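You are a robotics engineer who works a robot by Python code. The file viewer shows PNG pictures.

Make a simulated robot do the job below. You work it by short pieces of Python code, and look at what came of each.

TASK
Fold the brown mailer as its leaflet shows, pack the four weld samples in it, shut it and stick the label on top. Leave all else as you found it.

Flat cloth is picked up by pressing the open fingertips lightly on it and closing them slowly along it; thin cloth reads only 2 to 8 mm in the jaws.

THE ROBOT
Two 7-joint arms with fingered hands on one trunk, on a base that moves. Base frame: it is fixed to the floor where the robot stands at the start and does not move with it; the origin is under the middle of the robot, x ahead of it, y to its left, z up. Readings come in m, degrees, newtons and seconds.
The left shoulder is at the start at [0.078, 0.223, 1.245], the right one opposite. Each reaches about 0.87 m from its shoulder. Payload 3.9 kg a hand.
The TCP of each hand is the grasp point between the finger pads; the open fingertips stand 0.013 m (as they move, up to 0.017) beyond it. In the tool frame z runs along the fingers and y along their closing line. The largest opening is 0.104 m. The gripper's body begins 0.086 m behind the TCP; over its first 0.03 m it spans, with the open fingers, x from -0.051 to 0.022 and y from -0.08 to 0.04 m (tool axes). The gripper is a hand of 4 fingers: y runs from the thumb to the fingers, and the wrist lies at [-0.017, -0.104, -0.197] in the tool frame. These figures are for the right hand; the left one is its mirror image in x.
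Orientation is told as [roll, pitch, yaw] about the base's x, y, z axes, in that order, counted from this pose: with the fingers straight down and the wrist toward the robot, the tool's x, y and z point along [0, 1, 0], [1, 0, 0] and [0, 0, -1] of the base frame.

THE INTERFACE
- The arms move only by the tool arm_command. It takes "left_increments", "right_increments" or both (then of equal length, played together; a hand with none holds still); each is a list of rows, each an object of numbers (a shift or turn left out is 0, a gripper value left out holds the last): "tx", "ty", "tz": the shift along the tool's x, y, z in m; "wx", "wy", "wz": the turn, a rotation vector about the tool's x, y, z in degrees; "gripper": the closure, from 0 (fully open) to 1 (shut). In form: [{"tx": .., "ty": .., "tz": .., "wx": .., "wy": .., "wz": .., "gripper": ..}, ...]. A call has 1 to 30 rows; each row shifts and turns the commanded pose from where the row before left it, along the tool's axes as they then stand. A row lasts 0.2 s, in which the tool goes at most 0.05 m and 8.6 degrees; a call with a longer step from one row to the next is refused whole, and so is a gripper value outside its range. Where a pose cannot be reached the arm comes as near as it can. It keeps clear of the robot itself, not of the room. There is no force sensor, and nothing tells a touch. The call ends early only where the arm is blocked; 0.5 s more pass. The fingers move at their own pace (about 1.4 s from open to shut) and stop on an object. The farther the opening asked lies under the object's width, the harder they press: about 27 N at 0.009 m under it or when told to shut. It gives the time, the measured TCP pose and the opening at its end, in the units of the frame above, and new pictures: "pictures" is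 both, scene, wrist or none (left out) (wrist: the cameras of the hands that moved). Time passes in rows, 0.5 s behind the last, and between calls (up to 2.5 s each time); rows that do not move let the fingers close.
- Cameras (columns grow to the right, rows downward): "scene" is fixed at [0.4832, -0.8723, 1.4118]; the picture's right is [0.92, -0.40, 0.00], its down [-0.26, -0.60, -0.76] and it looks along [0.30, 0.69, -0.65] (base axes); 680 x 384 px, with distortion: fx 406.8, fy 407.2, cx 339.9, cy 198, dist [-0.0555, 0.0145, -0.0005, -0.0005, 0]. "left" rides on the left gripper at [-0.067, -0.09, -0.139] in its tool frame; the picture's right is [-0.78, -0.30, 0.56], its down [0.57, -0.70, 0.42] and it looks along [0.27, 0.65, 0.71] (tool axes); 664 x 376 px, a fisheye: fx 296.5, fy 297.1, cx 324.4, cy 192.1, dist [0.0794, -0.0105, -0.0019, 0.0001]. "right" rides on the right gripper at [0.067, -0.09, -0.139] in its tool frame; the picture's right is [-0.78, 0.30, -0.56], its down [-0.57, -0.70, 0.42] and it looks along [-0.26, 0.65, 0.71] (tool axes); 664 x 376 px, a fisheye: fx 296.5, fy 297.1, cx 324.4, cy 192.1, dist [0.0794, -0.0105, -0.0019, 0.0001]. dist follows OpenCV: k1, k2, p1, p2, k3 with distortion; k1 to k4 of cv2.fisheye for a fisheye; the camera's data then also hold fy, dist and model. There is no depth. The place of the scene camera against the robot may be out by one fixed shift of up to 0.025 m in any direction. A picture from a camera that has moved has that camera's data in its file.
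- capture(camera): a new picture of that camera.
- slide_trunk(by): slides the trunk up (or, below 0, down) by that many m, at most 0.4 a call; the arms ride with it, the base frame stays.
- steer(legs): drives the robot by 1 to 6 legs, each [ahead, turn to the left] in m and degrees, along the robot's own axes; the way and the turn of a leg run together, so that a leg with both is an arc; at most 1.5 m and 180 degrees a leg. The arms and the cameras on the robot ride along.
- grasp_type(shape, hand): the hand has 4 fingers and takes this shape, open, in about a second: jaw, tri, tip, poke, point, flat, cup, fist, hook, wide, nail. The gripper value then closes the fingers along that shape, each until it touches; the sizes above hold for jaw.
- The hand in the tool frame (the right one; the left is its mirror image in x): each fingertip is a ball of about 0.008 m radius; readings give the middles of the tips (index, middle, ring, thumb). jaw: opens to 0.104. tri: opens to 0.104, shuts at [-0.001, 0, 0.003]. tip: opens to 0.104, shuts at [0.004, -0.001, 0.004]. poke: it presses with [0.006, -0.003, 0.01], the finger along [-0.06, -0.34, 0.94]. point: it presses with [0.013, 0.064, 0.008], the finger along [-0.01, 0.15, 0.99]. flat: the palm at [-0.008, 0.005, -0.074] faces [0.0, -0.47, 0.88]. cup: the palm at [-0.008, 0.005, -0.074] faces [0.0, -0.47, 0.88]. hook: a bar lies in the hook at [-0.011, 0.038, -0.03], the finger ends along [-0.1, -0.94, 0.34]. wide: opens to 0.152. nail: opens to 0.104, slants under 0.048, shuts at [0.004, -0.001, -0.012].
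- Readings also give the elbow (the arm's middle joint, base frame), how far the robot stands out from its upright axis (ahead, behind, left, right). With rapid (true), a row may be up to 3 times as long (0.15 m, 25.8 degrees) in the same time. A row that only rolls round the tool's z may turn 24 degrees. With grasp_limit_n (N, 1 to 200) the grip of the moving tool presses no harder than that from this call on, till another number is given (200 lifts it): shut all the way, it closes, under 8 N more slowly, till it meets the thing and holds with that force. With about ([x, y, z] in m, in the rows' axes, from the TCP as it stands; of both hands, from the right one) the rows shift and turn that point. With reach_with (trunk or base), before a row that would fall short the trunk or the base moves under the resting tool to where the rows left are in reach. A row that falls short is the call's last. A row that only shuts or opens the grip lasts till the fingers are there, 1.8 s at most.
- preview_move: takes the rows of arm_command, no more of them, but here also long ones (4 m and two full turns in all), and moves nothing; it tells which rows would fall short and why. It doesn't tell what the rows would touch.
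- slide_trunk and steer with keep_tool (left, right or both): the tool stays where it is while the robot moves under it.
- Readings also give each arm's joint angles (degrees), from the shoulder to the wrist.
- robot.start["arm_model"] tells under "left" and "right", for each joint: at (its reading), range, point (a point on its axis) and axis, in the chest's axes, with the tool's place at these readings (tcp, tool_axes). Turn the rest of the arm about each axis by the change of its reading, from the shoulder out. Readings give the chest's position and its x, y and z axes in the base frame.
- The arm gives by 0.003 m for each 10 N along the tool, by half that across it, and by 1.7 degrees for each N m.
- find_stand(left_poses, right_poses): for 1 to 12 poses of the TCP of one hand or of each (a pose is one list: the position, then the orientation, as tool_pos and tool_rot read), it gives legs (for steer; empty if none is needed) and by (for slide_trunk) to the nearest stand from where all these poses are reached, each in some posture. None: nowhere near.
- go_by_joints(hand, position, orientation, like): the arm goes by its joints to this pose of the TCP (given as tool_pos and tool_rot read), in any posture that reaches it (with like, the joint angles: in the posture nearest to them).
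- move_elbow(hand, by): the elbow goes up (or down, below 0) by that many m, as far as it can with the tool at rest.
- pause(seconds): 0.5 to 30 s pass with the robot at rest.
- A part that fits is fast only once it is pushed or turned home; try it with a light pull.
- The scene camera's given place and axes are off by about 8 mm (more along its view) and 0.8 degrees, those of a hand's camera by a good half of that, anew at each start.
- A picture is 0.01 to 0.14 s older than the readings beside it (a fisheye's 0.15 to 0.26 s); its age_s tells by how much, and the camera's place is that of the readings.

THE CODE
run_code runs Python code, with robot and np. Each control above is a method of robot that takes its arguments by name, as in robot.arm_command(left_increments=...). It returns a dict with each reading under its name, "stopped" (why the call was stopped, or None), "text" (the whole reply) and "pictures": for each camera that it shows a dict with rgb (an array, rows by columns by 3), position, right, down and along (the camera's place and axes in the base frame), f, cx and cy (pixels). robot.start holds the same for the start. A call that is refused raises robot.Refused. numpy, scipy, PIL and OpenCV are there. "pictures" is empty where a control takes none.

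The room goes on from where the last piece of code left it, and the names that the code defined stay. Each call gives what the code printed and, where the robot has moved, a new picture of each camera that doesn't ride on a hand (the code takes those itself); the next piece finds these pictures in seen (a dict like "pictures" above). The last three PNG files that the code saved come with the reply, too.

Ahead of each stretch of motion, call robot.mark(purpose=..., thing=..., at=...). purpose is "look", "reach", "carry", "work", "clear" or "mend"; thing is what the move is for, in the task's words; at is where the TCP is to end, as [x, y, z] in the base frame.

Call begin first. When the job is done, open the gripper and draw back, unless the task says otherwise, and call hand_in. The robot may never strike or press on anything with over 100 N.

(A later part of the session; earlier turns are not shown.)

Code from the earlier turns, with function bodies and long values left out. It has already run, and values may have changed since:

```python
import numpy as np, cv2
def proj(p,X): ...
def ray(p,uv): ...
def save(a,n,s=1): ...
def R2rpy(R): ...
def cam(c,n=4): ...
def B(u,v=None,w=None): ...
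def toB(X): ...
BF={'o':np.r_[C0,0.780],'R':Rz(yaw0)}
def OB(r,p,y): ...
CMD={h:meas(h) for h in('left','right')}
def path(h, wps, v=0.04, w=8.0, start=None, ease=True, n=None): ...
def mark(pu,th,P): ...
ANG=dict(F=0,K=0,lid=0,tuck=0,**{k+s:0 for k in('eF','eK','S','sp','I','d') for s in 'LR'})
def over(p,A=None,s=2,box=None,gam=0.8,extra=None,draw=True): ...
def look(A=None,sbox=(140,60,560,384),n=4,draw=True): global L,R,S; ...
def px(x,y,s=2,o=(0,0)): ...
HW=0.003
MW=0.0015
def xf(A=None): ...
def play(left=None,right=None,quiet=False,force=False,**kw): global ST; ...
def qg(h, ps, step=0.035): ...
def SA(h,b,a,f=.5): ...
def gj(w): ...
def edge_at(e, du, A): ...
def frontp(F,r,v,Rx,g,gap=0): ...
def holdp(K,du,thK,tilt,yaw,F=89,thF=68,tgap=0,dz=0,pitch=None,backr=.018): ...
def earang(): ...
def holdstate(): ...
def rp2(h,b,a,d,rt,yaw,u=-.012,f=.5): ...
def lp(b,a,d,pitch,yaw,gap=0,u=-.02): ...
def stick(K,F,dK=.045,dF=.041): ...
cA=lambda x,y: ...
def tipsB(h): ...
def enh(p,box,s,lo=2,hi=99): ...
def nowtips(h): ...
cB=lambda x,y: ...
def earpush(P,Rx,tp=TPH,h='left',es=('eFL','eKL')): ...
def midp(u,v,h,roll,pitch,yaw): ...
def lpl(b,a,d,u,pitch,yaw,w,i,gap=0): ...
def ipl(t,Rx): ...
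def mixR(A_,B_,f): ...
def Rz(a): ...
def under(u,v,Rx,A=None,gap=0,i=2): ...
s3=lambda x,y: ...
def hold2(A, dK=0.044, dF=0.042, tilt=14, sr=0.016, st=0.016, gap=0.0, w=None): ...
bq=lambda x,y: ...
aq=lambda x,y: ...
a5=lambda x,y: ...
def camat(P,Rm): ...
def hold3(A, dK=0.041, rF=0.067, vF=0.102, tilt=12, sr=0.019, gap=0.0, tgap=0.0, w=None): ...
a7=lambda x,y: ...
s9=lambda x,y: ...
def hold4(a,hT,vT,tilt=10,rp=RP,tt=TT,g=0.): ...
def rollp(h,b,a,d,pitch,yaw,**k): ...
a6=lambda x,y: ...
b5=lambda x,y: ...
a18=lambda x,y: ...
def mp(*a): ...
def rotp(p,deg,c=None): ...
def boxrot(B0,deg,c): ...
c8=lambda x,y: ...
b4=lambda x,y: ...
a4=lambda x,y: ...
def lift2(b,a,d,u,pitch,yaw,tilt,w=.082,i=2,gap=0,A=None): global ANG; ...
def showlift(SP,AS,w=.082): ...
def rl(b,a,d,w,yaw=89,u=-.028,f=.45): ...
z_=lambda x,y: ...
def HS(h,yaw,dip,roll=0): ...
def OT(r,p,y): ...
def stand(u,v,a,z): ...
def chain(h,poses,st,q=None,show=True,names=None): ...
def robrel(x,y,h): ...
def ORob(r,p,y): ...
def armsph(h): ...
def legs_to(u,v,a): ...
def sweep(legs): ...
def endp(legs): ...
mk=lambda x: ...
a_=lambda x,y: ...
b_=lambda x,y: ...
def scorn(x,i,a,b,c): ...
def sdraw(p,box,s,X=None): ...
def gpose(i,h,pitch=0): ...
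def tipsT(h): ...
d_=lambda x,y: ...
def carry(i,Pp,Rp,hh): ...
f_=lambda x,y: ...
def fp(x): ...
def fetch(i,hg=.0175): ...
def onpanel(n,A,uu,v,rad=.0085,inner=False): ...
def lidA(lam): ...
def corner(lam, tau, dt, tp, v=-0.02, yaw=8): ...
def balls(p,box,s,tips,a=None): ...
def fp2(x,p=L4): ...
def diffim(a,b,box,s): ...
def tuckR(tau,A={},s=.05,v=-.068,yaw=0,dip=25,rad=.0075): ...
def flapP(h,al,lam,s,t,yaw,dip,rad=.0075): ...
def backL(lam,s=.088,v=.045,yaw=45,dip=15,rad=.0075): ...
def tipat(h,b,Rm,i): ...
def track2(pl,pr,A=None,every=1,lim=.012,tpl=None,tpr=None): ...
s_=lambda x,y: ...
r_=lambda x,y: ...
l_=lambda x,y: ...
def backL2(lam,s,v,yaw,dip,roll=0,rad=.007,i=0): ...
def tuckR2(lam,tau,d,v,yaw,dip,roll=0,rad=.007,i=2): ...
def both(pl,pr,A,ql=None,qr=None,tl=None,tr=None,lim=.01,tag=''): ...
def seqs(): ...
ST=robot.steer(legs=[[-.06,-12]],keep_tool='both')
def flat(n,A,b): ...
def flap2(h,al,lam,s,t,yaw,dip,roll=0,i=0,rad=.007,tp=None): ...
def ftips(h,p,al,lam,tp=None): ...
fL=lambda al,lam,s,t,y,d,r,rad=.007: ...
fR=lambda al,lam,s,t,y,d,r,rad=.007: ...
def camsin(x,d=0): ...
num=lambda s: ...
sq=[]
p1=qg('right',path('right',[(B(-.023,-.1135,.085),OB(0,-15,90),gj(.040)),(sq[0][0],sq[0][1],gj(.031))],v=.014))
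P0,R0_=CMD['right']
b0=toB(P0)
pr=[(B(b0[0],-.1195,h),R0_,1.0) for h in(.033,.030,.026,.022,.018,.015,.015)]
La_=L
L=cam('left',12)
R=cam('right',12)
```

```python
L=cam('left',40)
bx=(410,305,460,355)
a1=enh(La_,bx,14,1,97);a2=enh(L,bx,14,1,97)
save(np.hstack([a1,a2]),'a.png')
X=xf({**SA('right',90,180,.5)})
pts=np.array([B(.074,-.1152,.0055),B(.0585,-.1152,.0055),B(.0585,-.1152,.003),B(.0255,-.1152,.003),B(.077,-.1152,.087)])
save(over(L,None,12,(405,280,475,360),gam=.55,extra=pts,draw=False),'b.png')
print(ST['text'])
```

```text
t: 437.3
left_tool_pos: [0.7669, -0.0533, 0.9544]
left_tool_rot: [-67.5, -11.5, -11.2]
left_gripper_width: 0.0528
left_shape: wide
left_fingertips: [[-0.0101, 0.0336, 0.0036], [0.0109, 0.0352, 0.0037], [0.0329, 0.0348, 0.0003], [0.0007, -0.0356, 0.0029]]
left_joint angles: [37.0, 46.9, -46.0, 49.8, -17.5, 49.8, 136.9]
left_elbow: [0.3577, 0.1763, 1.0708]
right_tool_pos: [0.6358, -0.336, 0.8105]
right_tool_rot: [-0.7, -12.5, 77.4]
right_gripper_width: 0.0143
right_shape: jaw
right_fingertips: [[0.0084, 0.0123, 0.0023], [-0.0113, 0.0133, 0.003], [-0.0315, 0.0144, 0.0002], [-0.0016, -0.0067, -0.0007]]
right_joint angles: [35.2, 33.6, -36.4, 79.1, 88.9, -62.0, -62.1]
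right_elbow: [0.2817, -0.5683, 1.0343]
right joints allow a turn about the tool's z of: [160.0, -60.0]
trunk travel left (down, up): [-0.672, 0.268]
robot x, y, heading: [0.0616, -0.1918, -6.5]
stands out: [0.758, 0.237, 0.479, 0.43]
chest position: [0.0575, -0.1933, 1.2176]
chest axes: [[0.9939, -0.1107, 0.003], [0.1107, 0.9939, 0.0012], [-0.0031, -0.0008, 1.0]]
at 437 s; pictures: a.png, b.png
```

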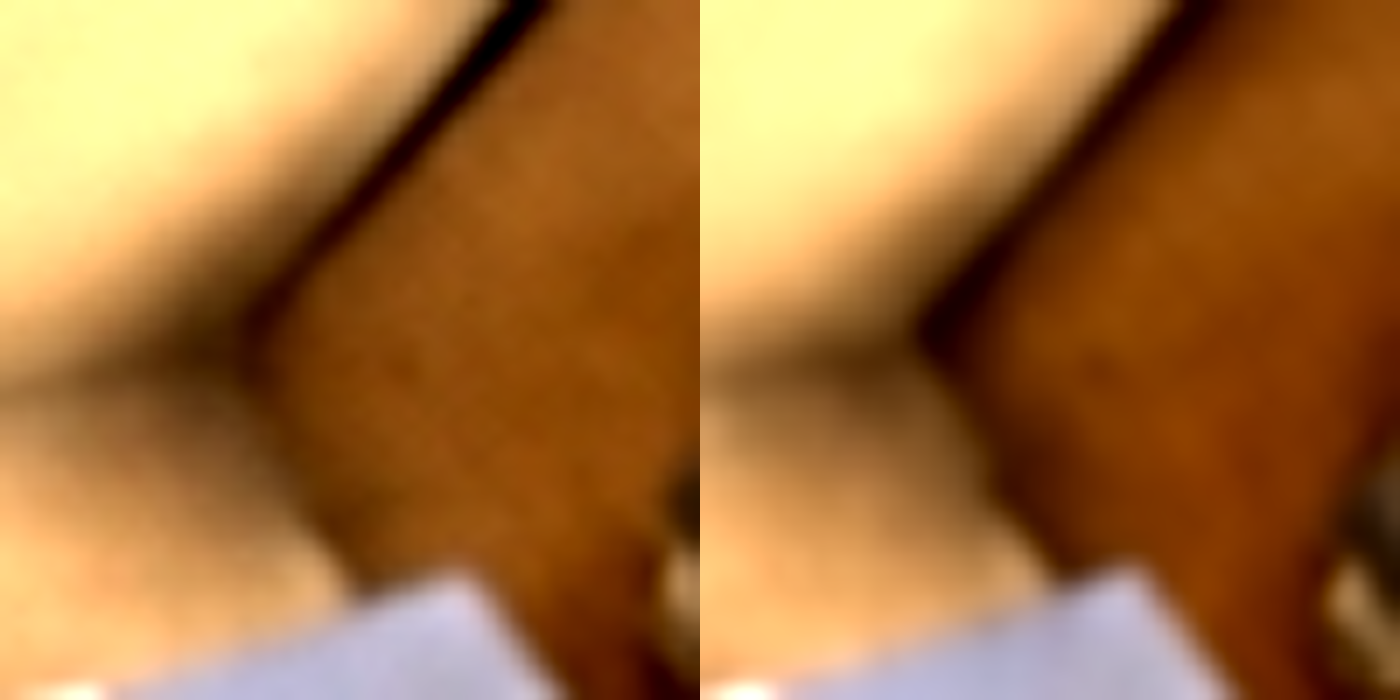

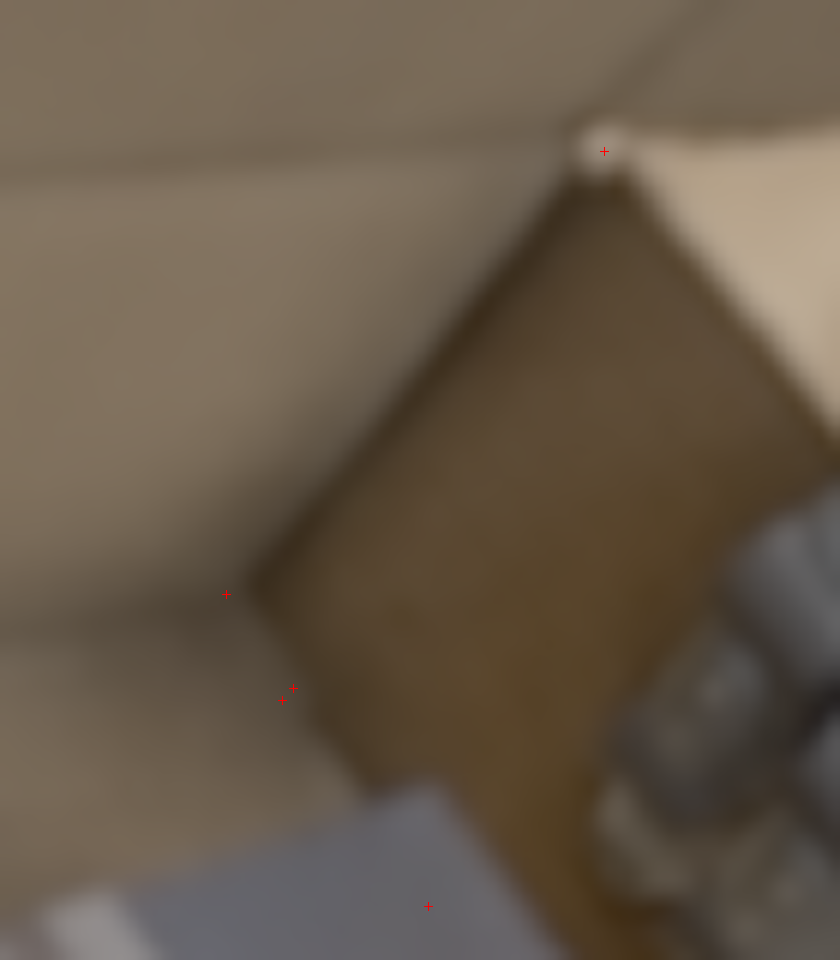

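```python
def g_(p): return p['rgb'].astype(float).mean(2)
def shift(pa,pb,c,r,ub=None):
    A_=g_(pa);B_=g_(pb);x,y=c
    hp=lambda I:I-cv2.GaussianBlur(I,(0,0),3)
    A_=hp(A_).astype(np.float32);B_=hp(B_).astype(np.float32);t=cv2.getRectSubPix(A_,(2*r+1,2*r+1),(float(x),float(y)));best=[]
    for dx in np.arange(-4,4,.1):
        for dy in np.arange(-3,3,.1):
            w=cv2.getRectSubPix(B_,(2*r+1,2*r+1),(float(x+dx),float(y+dy)));best.append((np.corrcoef(t.ravel(),w.ravel())[0,1],dx,dy))
    return np.round(max(best),2)
mk_=px(402,368,14,(410,305));sc=px(463,585,14,(410,305))
print('speck',shift(La_,L,mk_,3),'stack',shift(La_,L,sc,4),'floor crease',shift(La_,L,(412,332),5),'notch',shift(La_,L,(457,292),4))
X0=B(.058,-.115,.018);print(proj(L,X0),mk_)
for d in np.eye(3): print(d,proj(L,X0+BF['R']@d*.001)-proj(L,X0))
```

```text
speck [0.8 0.3 0.5] stack [ 0.98 -2.   -0.4 ] floor crease [ 0.85  0.4  -1.1 ] notch [ 0.96 -2.2   0.  ]
[[434.0749 332.2205]] [438.25   330.8214]
[1. 0. 0.] [[-0.374  -0.5118]]
[0. 1. 0.] [[-0.368   0.0957]]
[0. 0. 1.] [[ 0.3999 -0.4039]]
at 437 s; pictures: none, as the robot has not moved
```

```python
def rect(p,v,us,hs,s=8):
    U,H=np.meshgrid(np.arange(*us,.001/s),np.arange(*hs,-.001/s));X=B(np.c_[U.ravel(),np.full(U.size,v),H.ravel()]);q=proj(p,X).reshape(*U.shape,2).astype(np.float32)
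    a=cv2.remap(p['rgb'].astype(np.float32),q[...,0],q[...,1],cv2.INTER_CUBIC);l,h_=np.percentile(a.mean(2),[1,95]);a=np.clip((a-l)/(h_-l)*255,0,255).astype(np.uint8)
    for k in range(0,a.shape[0],5*s): a[k,:12]=(0,255,255)
    return np.ascontiguousarray(a)
R=cam('right',30)
save(np.vstack([rect(La_,-.115,(.0,.1),(.025,-.015),10),rect(L,-.115,(.0,.1),(.025,-.015),10),rect(R,.115,(-.09,.01),(.025,-.015),10)]),'a.png')
```

```text
at 437 s; pictures: a.png
```

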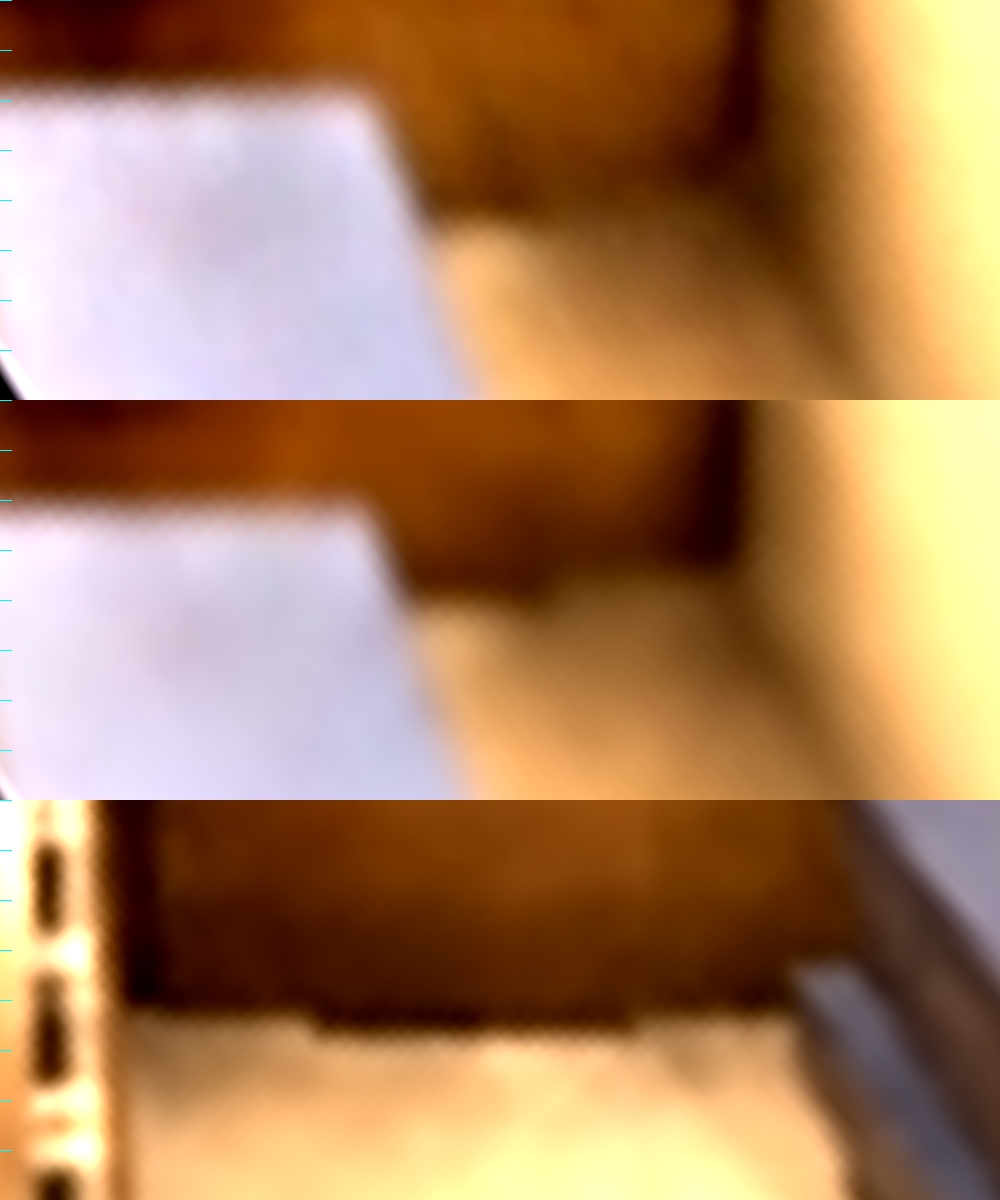

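```python
bx=(280,105,340,165)
save(enh(R,bx,16,3,97),'a.png')
def rectU(p,u,vs,hs,s=20):
    V,H=np.meshgrid(np.arange(*vs,.001/s),np.arange(*hs,-.001/s));X=B(np.c_[np.full(V.size,u),V.ravel(),H.ravel()]);q=proj(p,X).reshape(*V.shape,2).astype(np.float32)
    a=cv2.remap(p['rgb'].astype(np.float32),q[...,0],q[...,1],cv2.INTER_CUBIC);l,h_=np.percentile(a.mean(2),[1,97]);a=np.clip((a-l)/(h_-l)*255,0,255).astype(np.uint8)
    for k in range(0,a.shape[0],5*s): a[k,:12]=(0,255,255)
    for k in range(0,a.shape[1],5*s): a[:12,k]=(0,255,255)
    return np.ascontiguousarray(a)
print(toB(R['position']))
save(rectU(R,-.077,(-.14,-.10),(.10,.07)),'b.png')
```

```text
[-0.0914 -0.2385  0.1459]
at 437 s; pictures: a.png, b.png
```

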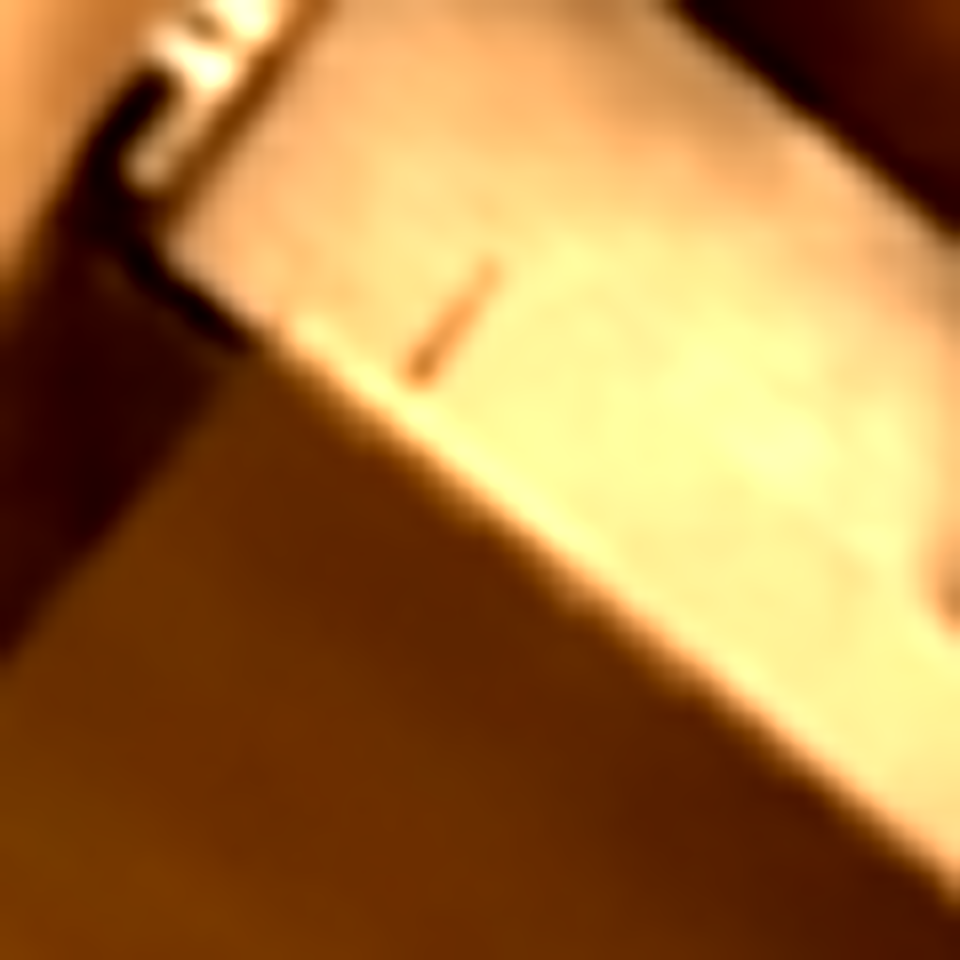

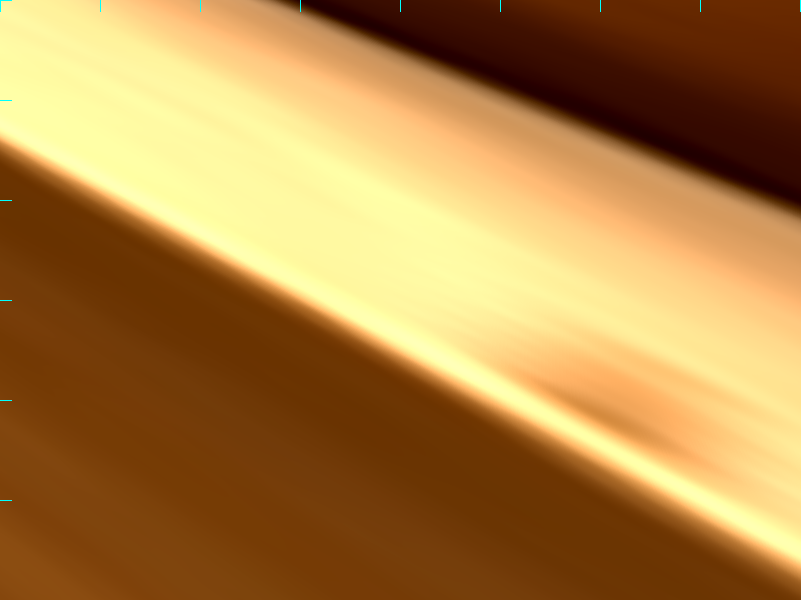

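```python
def hat(p,q,v):
    d=ray(p,q);d=np.ravel(d)@BF['R'];c=toB(p['position']);return c+d*(v-c[1])/d[1]
o16=(280,105)
for nm,q,v in(('outer wall top outer edge',(400,440),-.125),('spine outer corner',(412,388),-.1235),('spine inner corner',(499,260),-.1165),('same, inner wall face',(499,260),-.115)):
    print(nm,np.round(hat(R,px(*q,16,o16),v),4))
for nm,q,v in(('outer',(435,560),-.125),('inner',(478,520),-.1165)): print(nm,np.round(hat(R,px(*q,5,(270,60)),v),4))
print(MW,HW)
```

```text
outer wall top outer edge [-0.0778 -0.125   0.0848]
spine outer corner [-0.0783 -0.1235  0.0855]
spine inner corner [-0.0781 -0.1165  0.0868]
same, inner wall face [-0.0779 -0.115   0.0861]
outer [-0.0482 -0.125   0.0857]
inner [-0.0452 -0.1165  0.0875]
0.0015 0.003
at 437 s; pictures: none, as the robot has not moved
```

```python
Lb_,Rb_=L,R
pr=[(B(b0[0],-.120,h),R0_,1.0) for h in(.015,.015,.013,.010,.007,.005,.005)]
play(None,pr,grasp_limit_n=12)
print(tipsB('right'))
L=cam('left',30);R=cam('right',16)
save(np.vstack([rect(Lb_,-.115,(.0,.1),(.025,-.015),10),rect(L,-.115,(.0,.1),(.025,-.015),10)]),'a.png');save(enh(R,(270,40,480,260),5),'r.png');save(enh(L,(380,270,550,376),7),'l.png')
```

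```text
left B [0.0491 0.182  0.1741] err mm [-0.4  0.7  3.4] deg 0.4 w 0.0535 q [37.0, 46.9, -46.0, 49.9, -17.5, 49.7, 136.8]
right B [-0.02   -0.1223  0.0134] err mm [ 0.5 -2.3  8.4] deg 0.6 w 0.0148 q [35.6, 33.0, -38.2, 76.7, 89.5, -60.6, -63.7]
[[-0.0283 -0.1098  0.0137]
 [-0.0086 -0.1088  0.0133]
 [ 0.0105 -0.1111  0.0168]
 [-0.0199 -0.132   0.0116]]
at 439 s; pictures: scene, a.png, r.png, l.png
```

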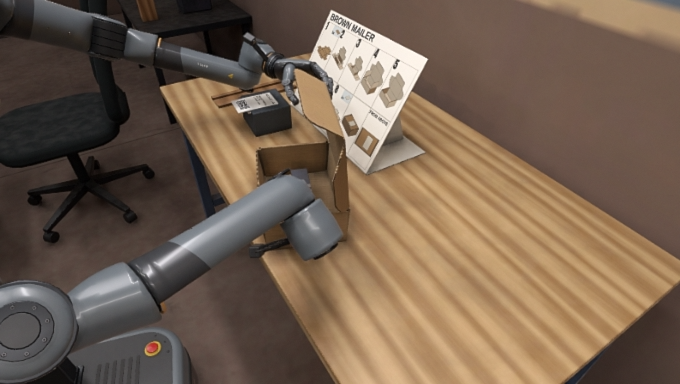

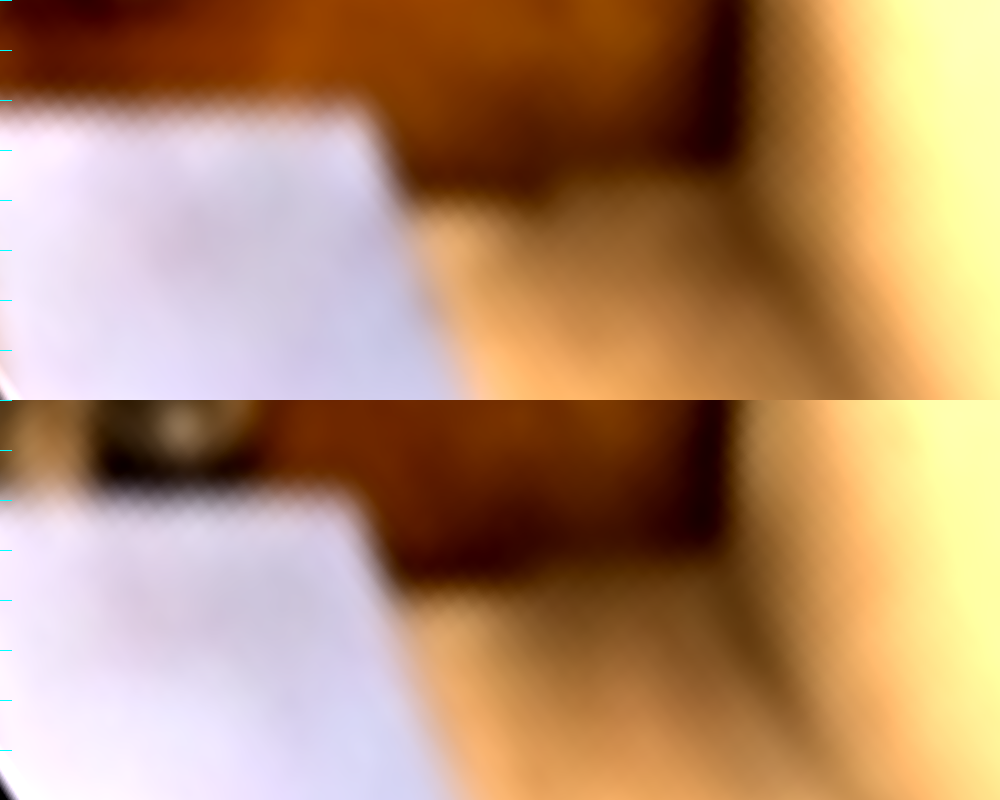

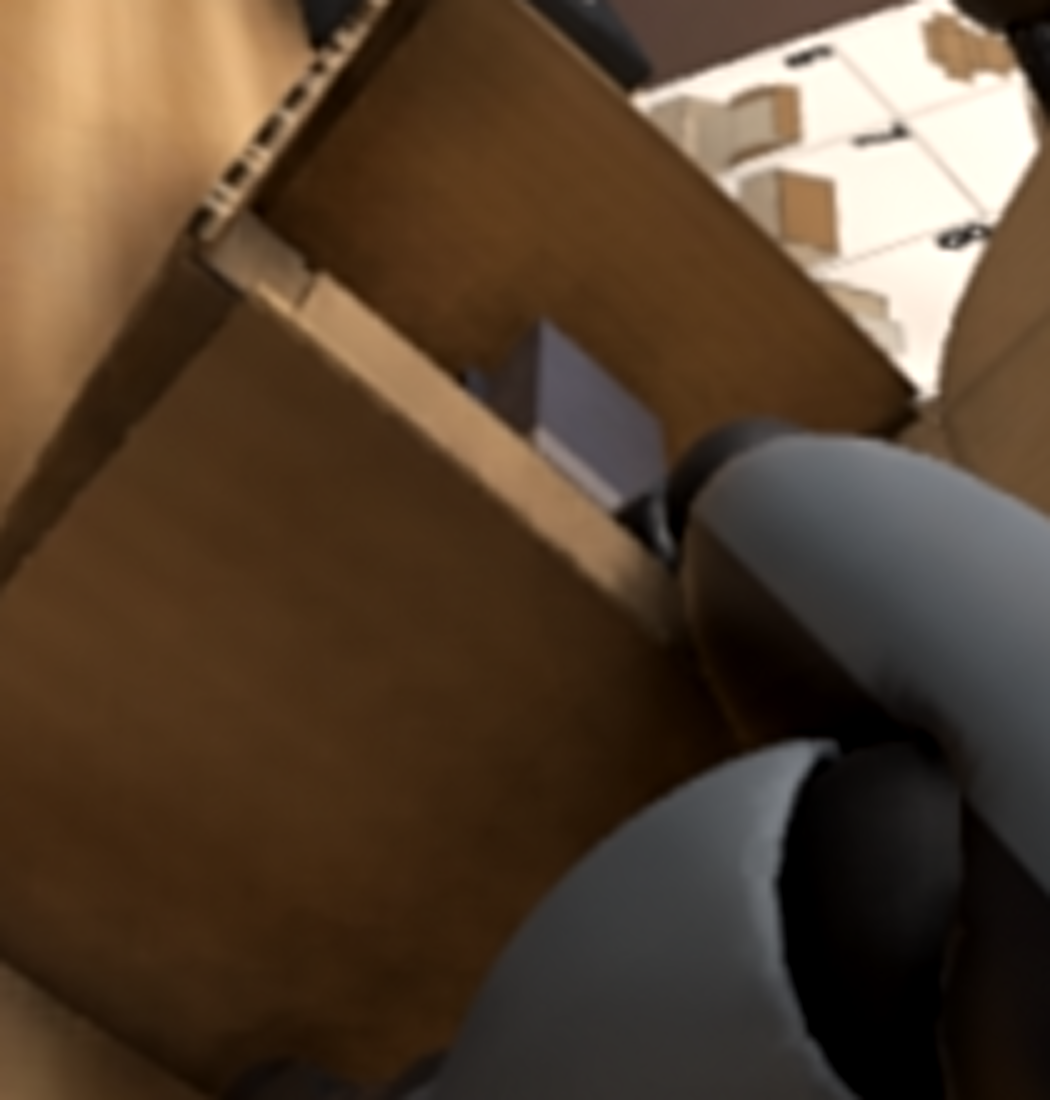

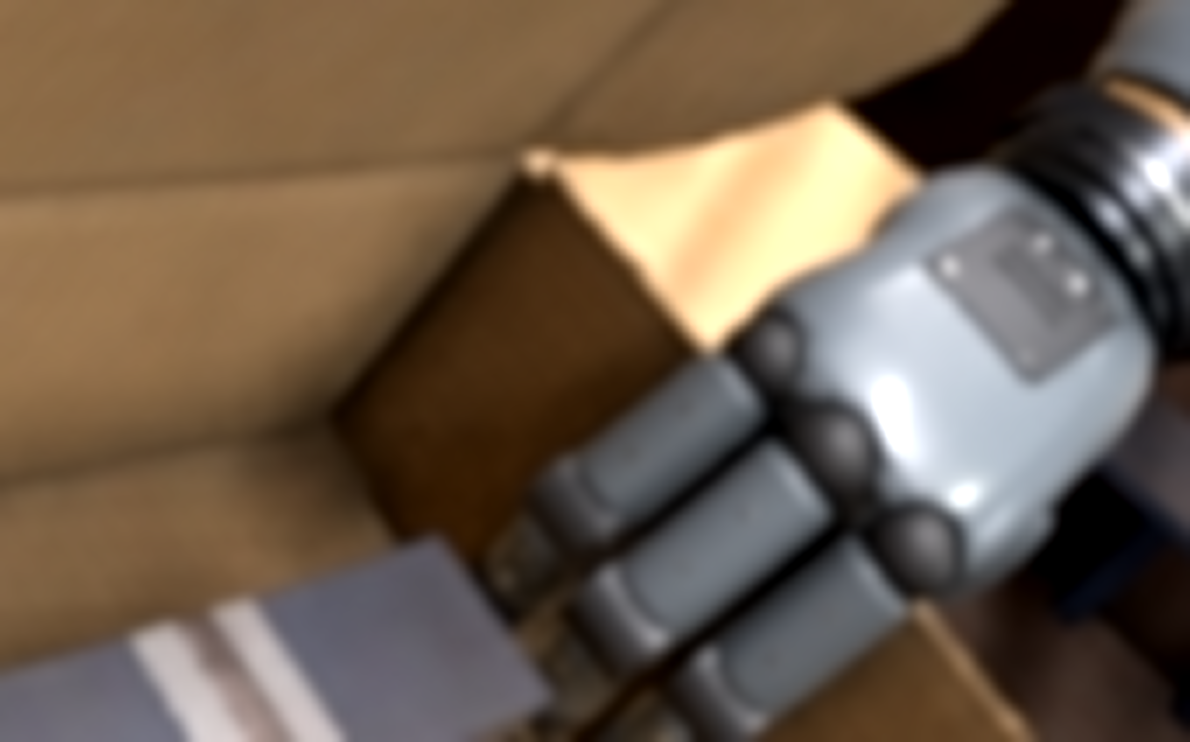

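```python
Lb_,Rb_=L,R
pr=[(B(b0[0],-.120,h),R0_,1.0) for h in(.003,.001,-.001,-.001)]
play(None,pr)
print(tipsB('right'))
L=cam('left',30);R=cam('right',16)
save(np.vstack([rect(Lb_,-.115,(.0,.1),(.025,-.015),10),rect(L,-.115,(.0,.1),(.025,-.015),10)]),'a.png');save(np.hstack([enh(Rb_,(295,65,425,195),6),enh(R,(295,65,425,195),6)]),'r.png')
```

```text
left B [0.0477 0.1807 0.1734] err mm [-1.7 -0.6  2.7] deg 0.4 w 0.0535 q [37.0, 46.9, -46.0, 49.8, -17.5, 49.7, 136.8]
right B [-0.0196 -0.1226  0.0129] err mm [ 0.9 -2.6 13.9] deg 0.9 w 0.015 q [35.8, 32.7, -38.3, 76.0, 89.4, -60.6, -64.0]
[[-0.0279 -0.11    0.0131]
 [-0.0082 -0.109   0.0128]
 [ 0.0108 -0.1114  0.0164]
 [-0.0195 -0.1322  0.0111]]
at 440 s; pictures: scene, a.png, r.png
```

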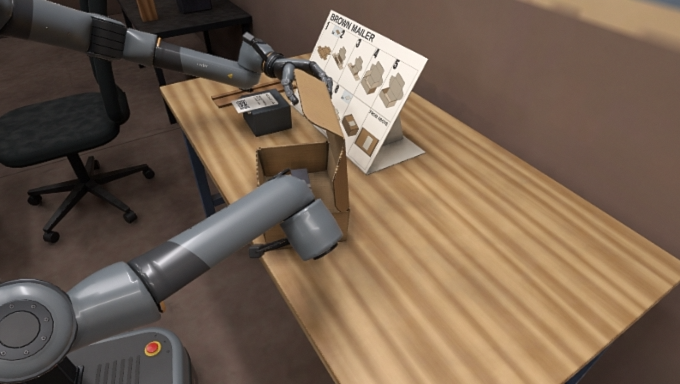

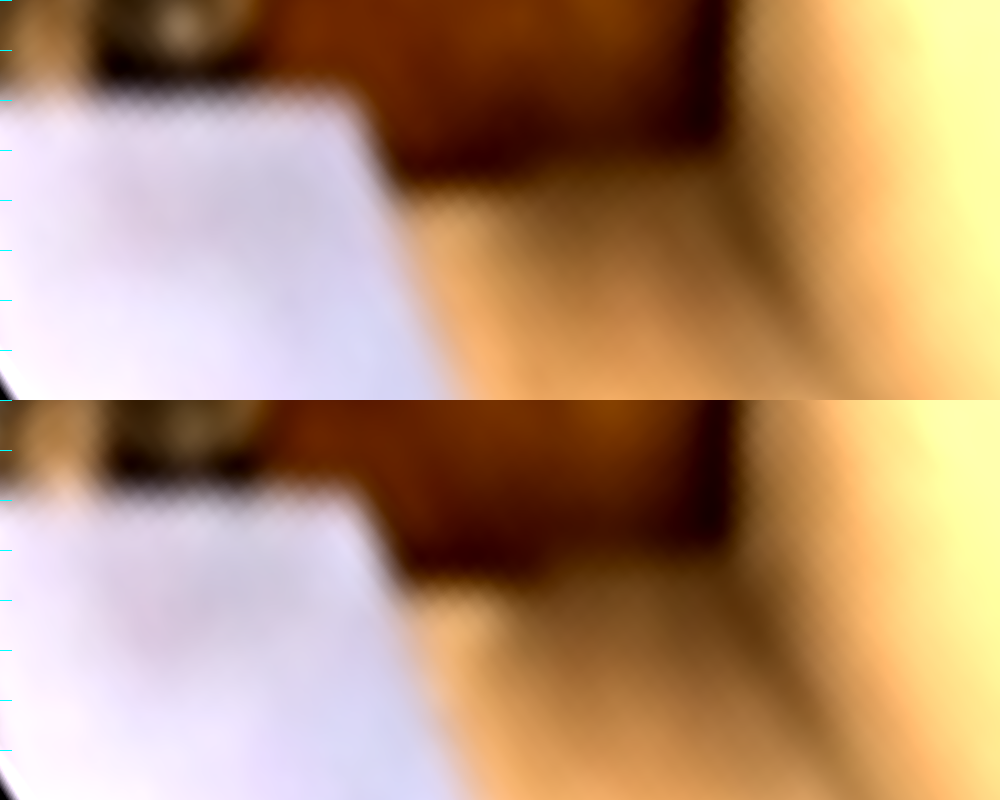

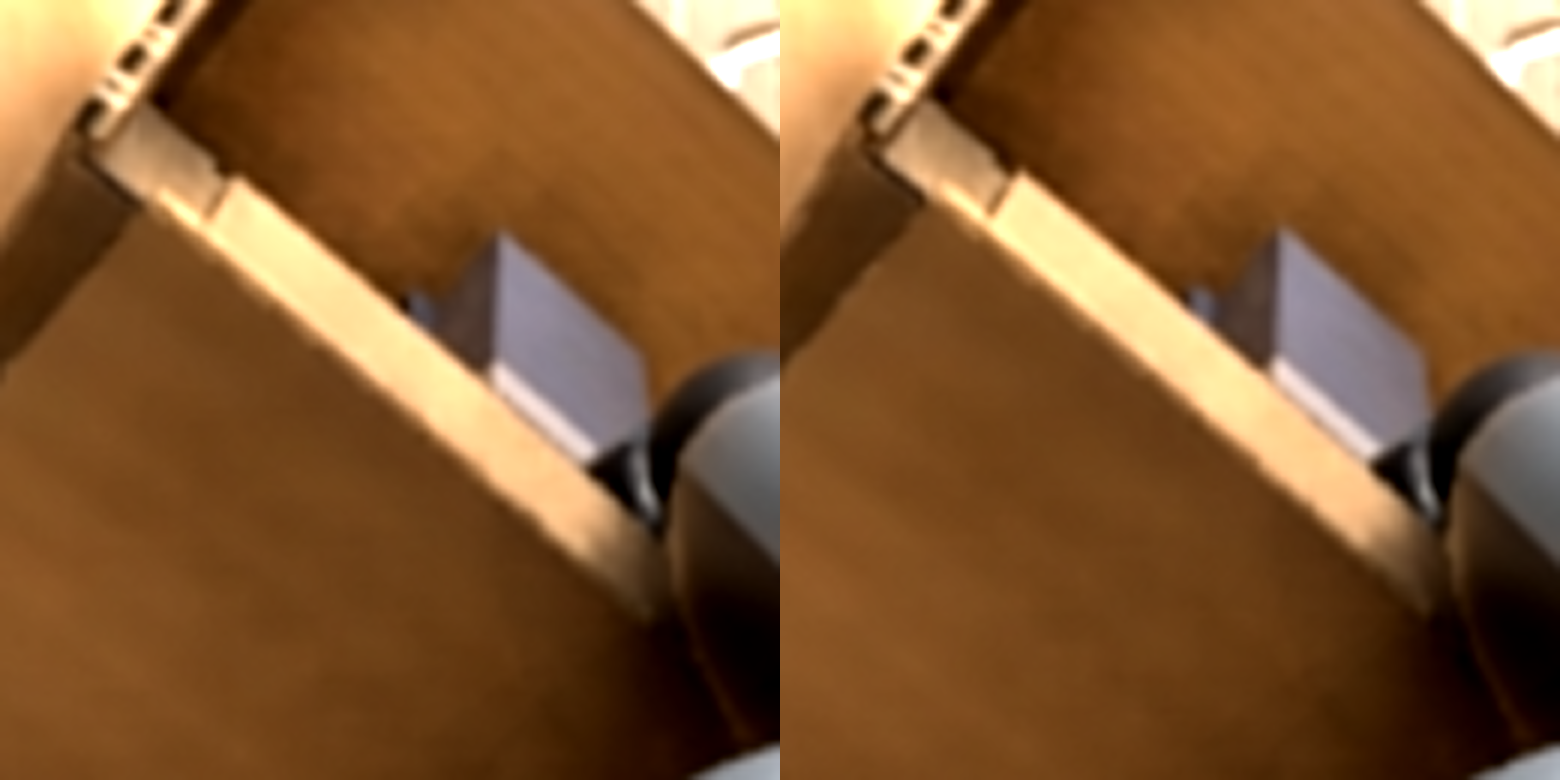

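```python
def strip(p,u,ax=None):
    hs=np.arange(.079,.095,.0001);o=[]
    X=np.array([[B(uu,-.125,h) for h in hs] for uu in np.linspace(u-.004,u+.004,17)]);q=proj(p,X.reshape(-1,3)).reshape(17,len(hs),2).astype(np.float32)
    a=cv2.remap(p['rgb'].astype(np.float32).mean(2),q[...,0],q[...,1],cv2.INTER_CUBIC).mean(0);d=np.gradient(gaussian_filter1d(a,2));return hs[d.argmax()],hs[d.argmin()],a
from scipy.ndimage import gaussian_filter1d
for p in(Rb_,R):
    c=toB(p['position'])
    for u in(-.066,-.056):
        h0,h1,a=strip(p,u);k=(h1-c[2])/(-.125-c[1]);print(u,'outer top %.4f'%h0,'far edge at v=-.1165: %.4f'%(h1+k*.0085),'diff mm %.2f'%((h1+k*.0085-h0)*1000),'slope %.2f'%k)
```

```text
-0.066 outer top 0.0873 far edge at v=-.1165: 0.0893 diff mm 1.96 slope -0.36
-0.056 outer top 0.0873 far edge at v=-.1165: 0.0890 diff mm 1.75 slope -0.36
-0.066 outer top 0.0868 far edge at v=-.1165: 0.0887 diff mm 1.88 slope -0.35
-0.056 outer top 0.0867 far edge at v=-.1165: 0.0885 diff mm 1.77 slope -0.36
at 440 s; pictures: none, as the robot has not moved
```

```python
ANG.update(SR=90,spR=88,IR=92.5,K=90,dR=25,dL=0,lid=3.5)
print(R2rpy(BF['R'].T@CMD['left'][1]),R2rpy(BF['R'].T@HS('left',0,22,12)),flat('dL',{},tipsB('left')[0]))
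prm=((8,82,.101,.065,4,22,11),(20,77,.102,.063,2,23,11),(35,75,.104,.060,0,24,11),(52,78,.106,.057,-3,25,10))
ws=[fL(*a) for a in prm]
for w_,a in zip(ws,prm): print(ftips('left',w_,a[0],a[1]))
pl=path('left',ws,v=.012,w=4)
track2(pl,None,{'dL':30,'lid':lidA(75)},every=3)
mark('work','left dust flap of the lid',pl[-1][0])
play(pl)
print(ST['left_fingertips'])
look({'dL':50,'lid':lidA(78)})
```

```text
[-67.5568 -11.1146   0.9392] [-67.5568 -11.1146  -4.5526] [ 0.2658  0.1738 -0.0035]
[[101, 65, 6], [82, 72, 9], [63, 83, 11], [89, 79, -62]]
[[102, 63, 7], [83, 70, 9], [64, 81, 12], [96, 94, -57]]
[[104, 60, 7], [85, 66, 10], [66, 77, 16], [101, 108, -46]]
[[106, 57, 7], [87, 61, 13], [68, 69, 23], [100, 120, -26]]
0 LR275  | l [0.077, 0.175, 0.185] q4 50 m36 dL:4(#46)
3 LR274  | l [0.043, 0.172, 0.18] q4 60 m40 dL:10(#7)
6 LR255  | l [0.02, 0.153, 0.18] q4 67 m44 dL:-8(#33)
left B [-0.0136  0.1641  0.1687] err mm [-1.7 -0.6  1.3] deg 0.3 w 0.0538 q [31.0, 55.2, -46.6, 63.6, -20.8, 50.9, 139.1]
right B [-0.0182 -0.1212  0.0121] err mm [ 2.3 -1.2 13.1] deg 0.8 w 0.0156 q [35.9, 32.7, -38.3, 76.1, 89.4, -60.7, -63.9]
[[-0.0105, 0.0351, 0.0038], [0.0109, 0.0352, 0.0037], [0.0329, 0.0348, 0.0003], [0.0007, -0.0356, 0.0029]]
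at 442 s; pictures: scene, l.png, r.png, s.png
```

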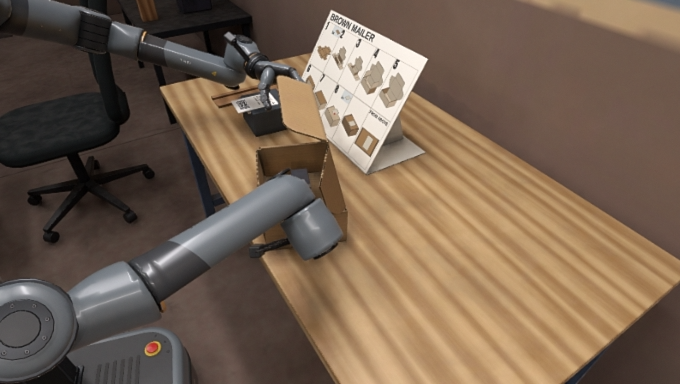

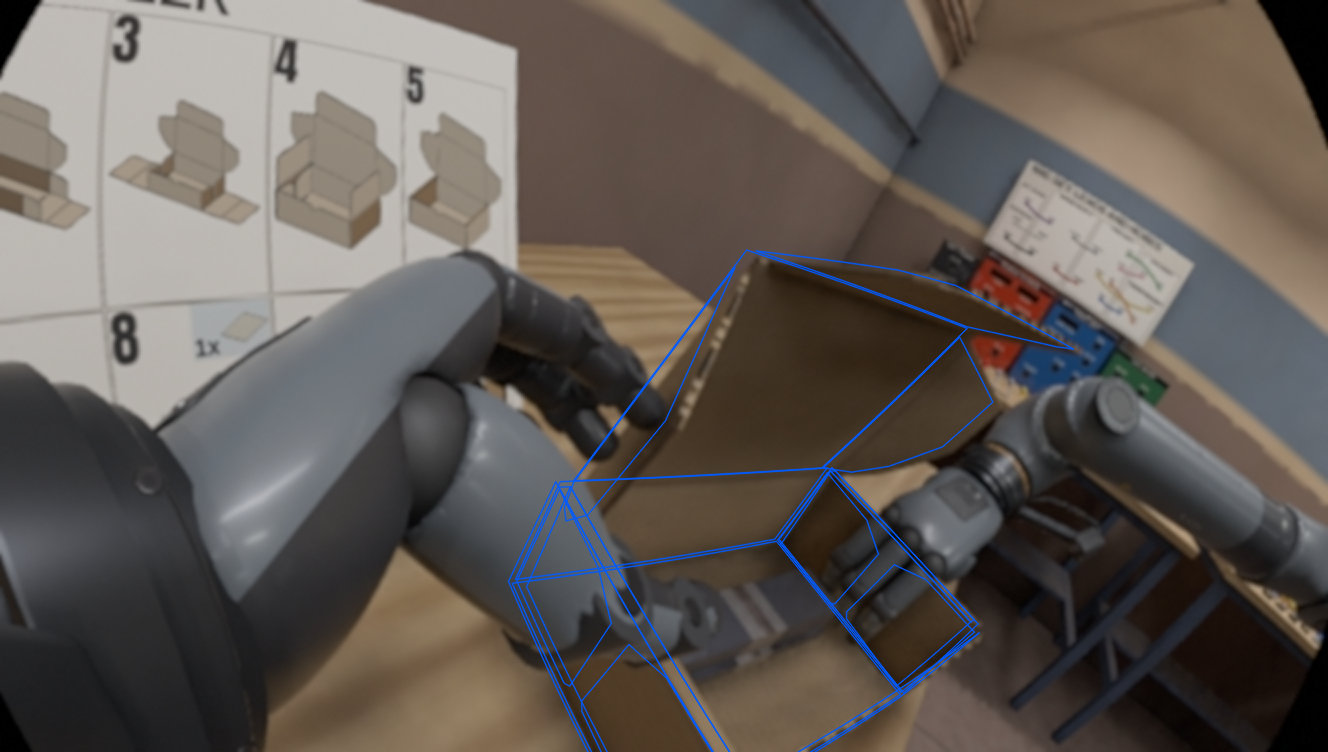

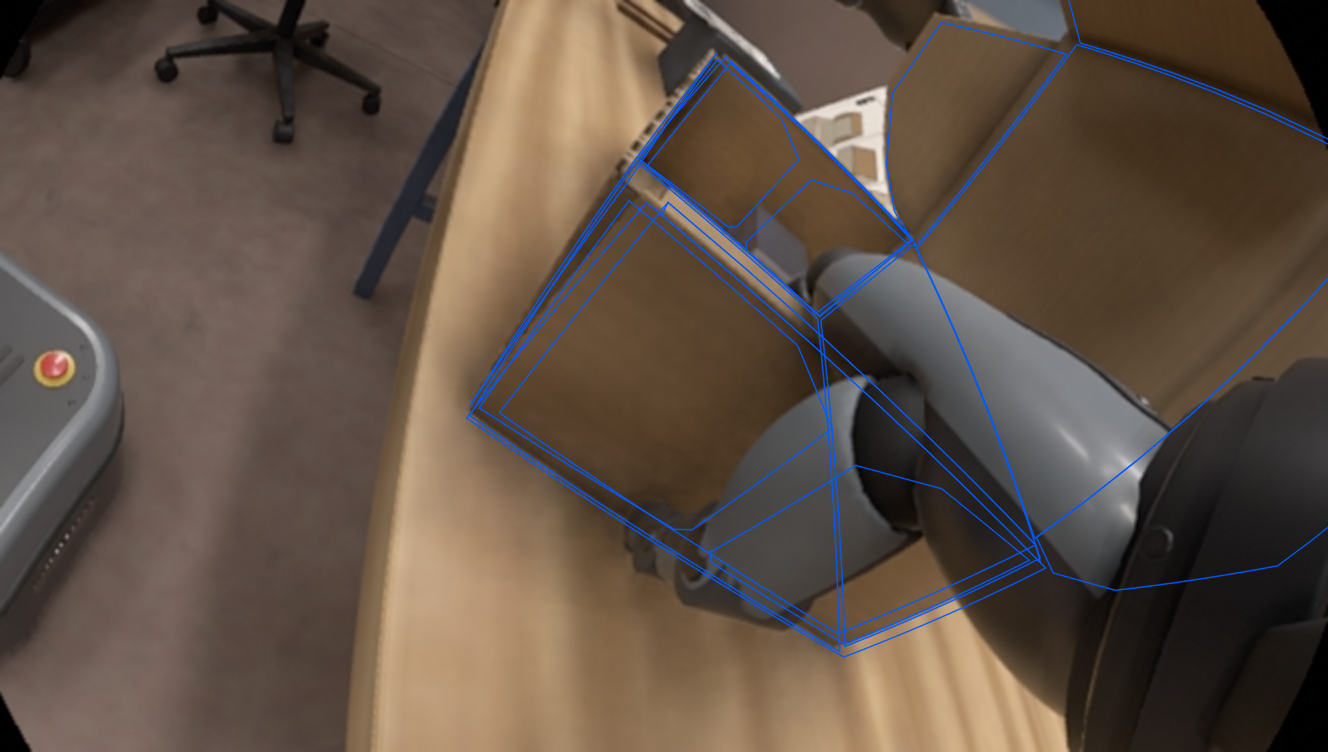

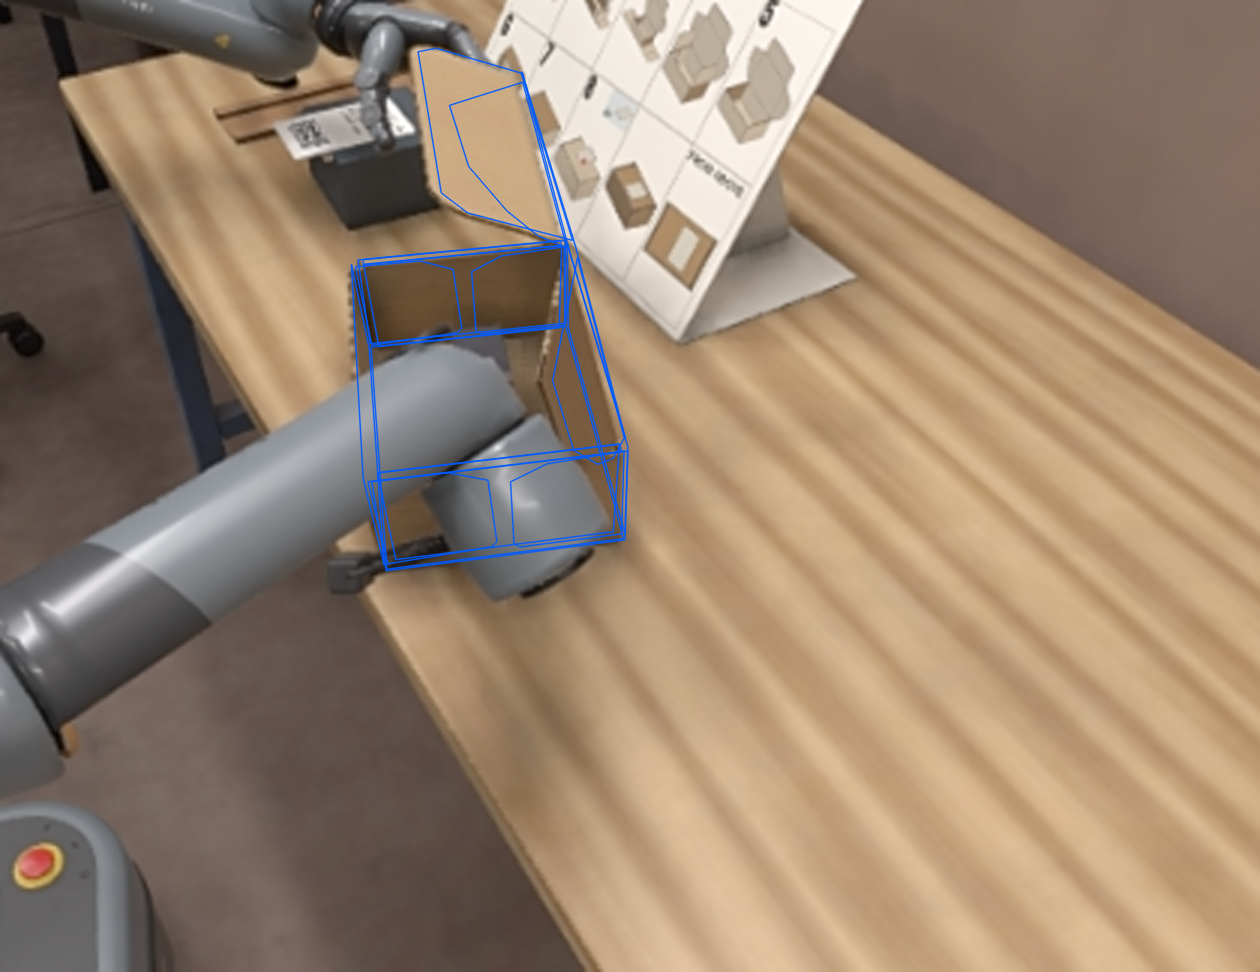

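```python
prm=((66,80,.107,.056,-5,26,10),(83,82,.108,.055,-7,27,9),(101,83,.108,.055,-8,28,8))
pl=path('left',[fL(*a) for a in prm],v=.013,w=4)
track2(pl,None,{'dL':98,'lid':lidA(83)},every=2)
play(pl)
print(ST['left_fingertips'])
look({'dL':98,'lid':lidA(83)})
```

```text
0 LR250  | l [0.018, 0.147, 0.18] q4 63 m34 
2 LR230  | l [0.013, 0.125, 0.184] q4 68 m36 
4 LR215  | l [0.012, 0.109, 0.185] q4 72 m39 dL:-4(#7)
left B [-0.0221  0.1254  0.1757] err mm [-2.5  1.5  2. ] deg 0.2 w 0.053 q [33.8, 56.6, -50.1, 68.9, -24.7, 48.2, 143.4]
right B [-0.0182 -0.1212  0.0121] err mm [ 2.3 -1.2 13.1] deg 0.8 w 0.0156 q [35.9, 32.7, -38.3, 76.0, 89.4, -60.6, -63.9]
[[-0.0098, 0.0338, 0.0038], [0.0109, 0.0352, 0.0037], [0.0329, 0.0348, 0.0003], [0.0007, -0.0356, 0.0029]]
at 443 s; pictures: scene, l.png, r.png, s.png
```

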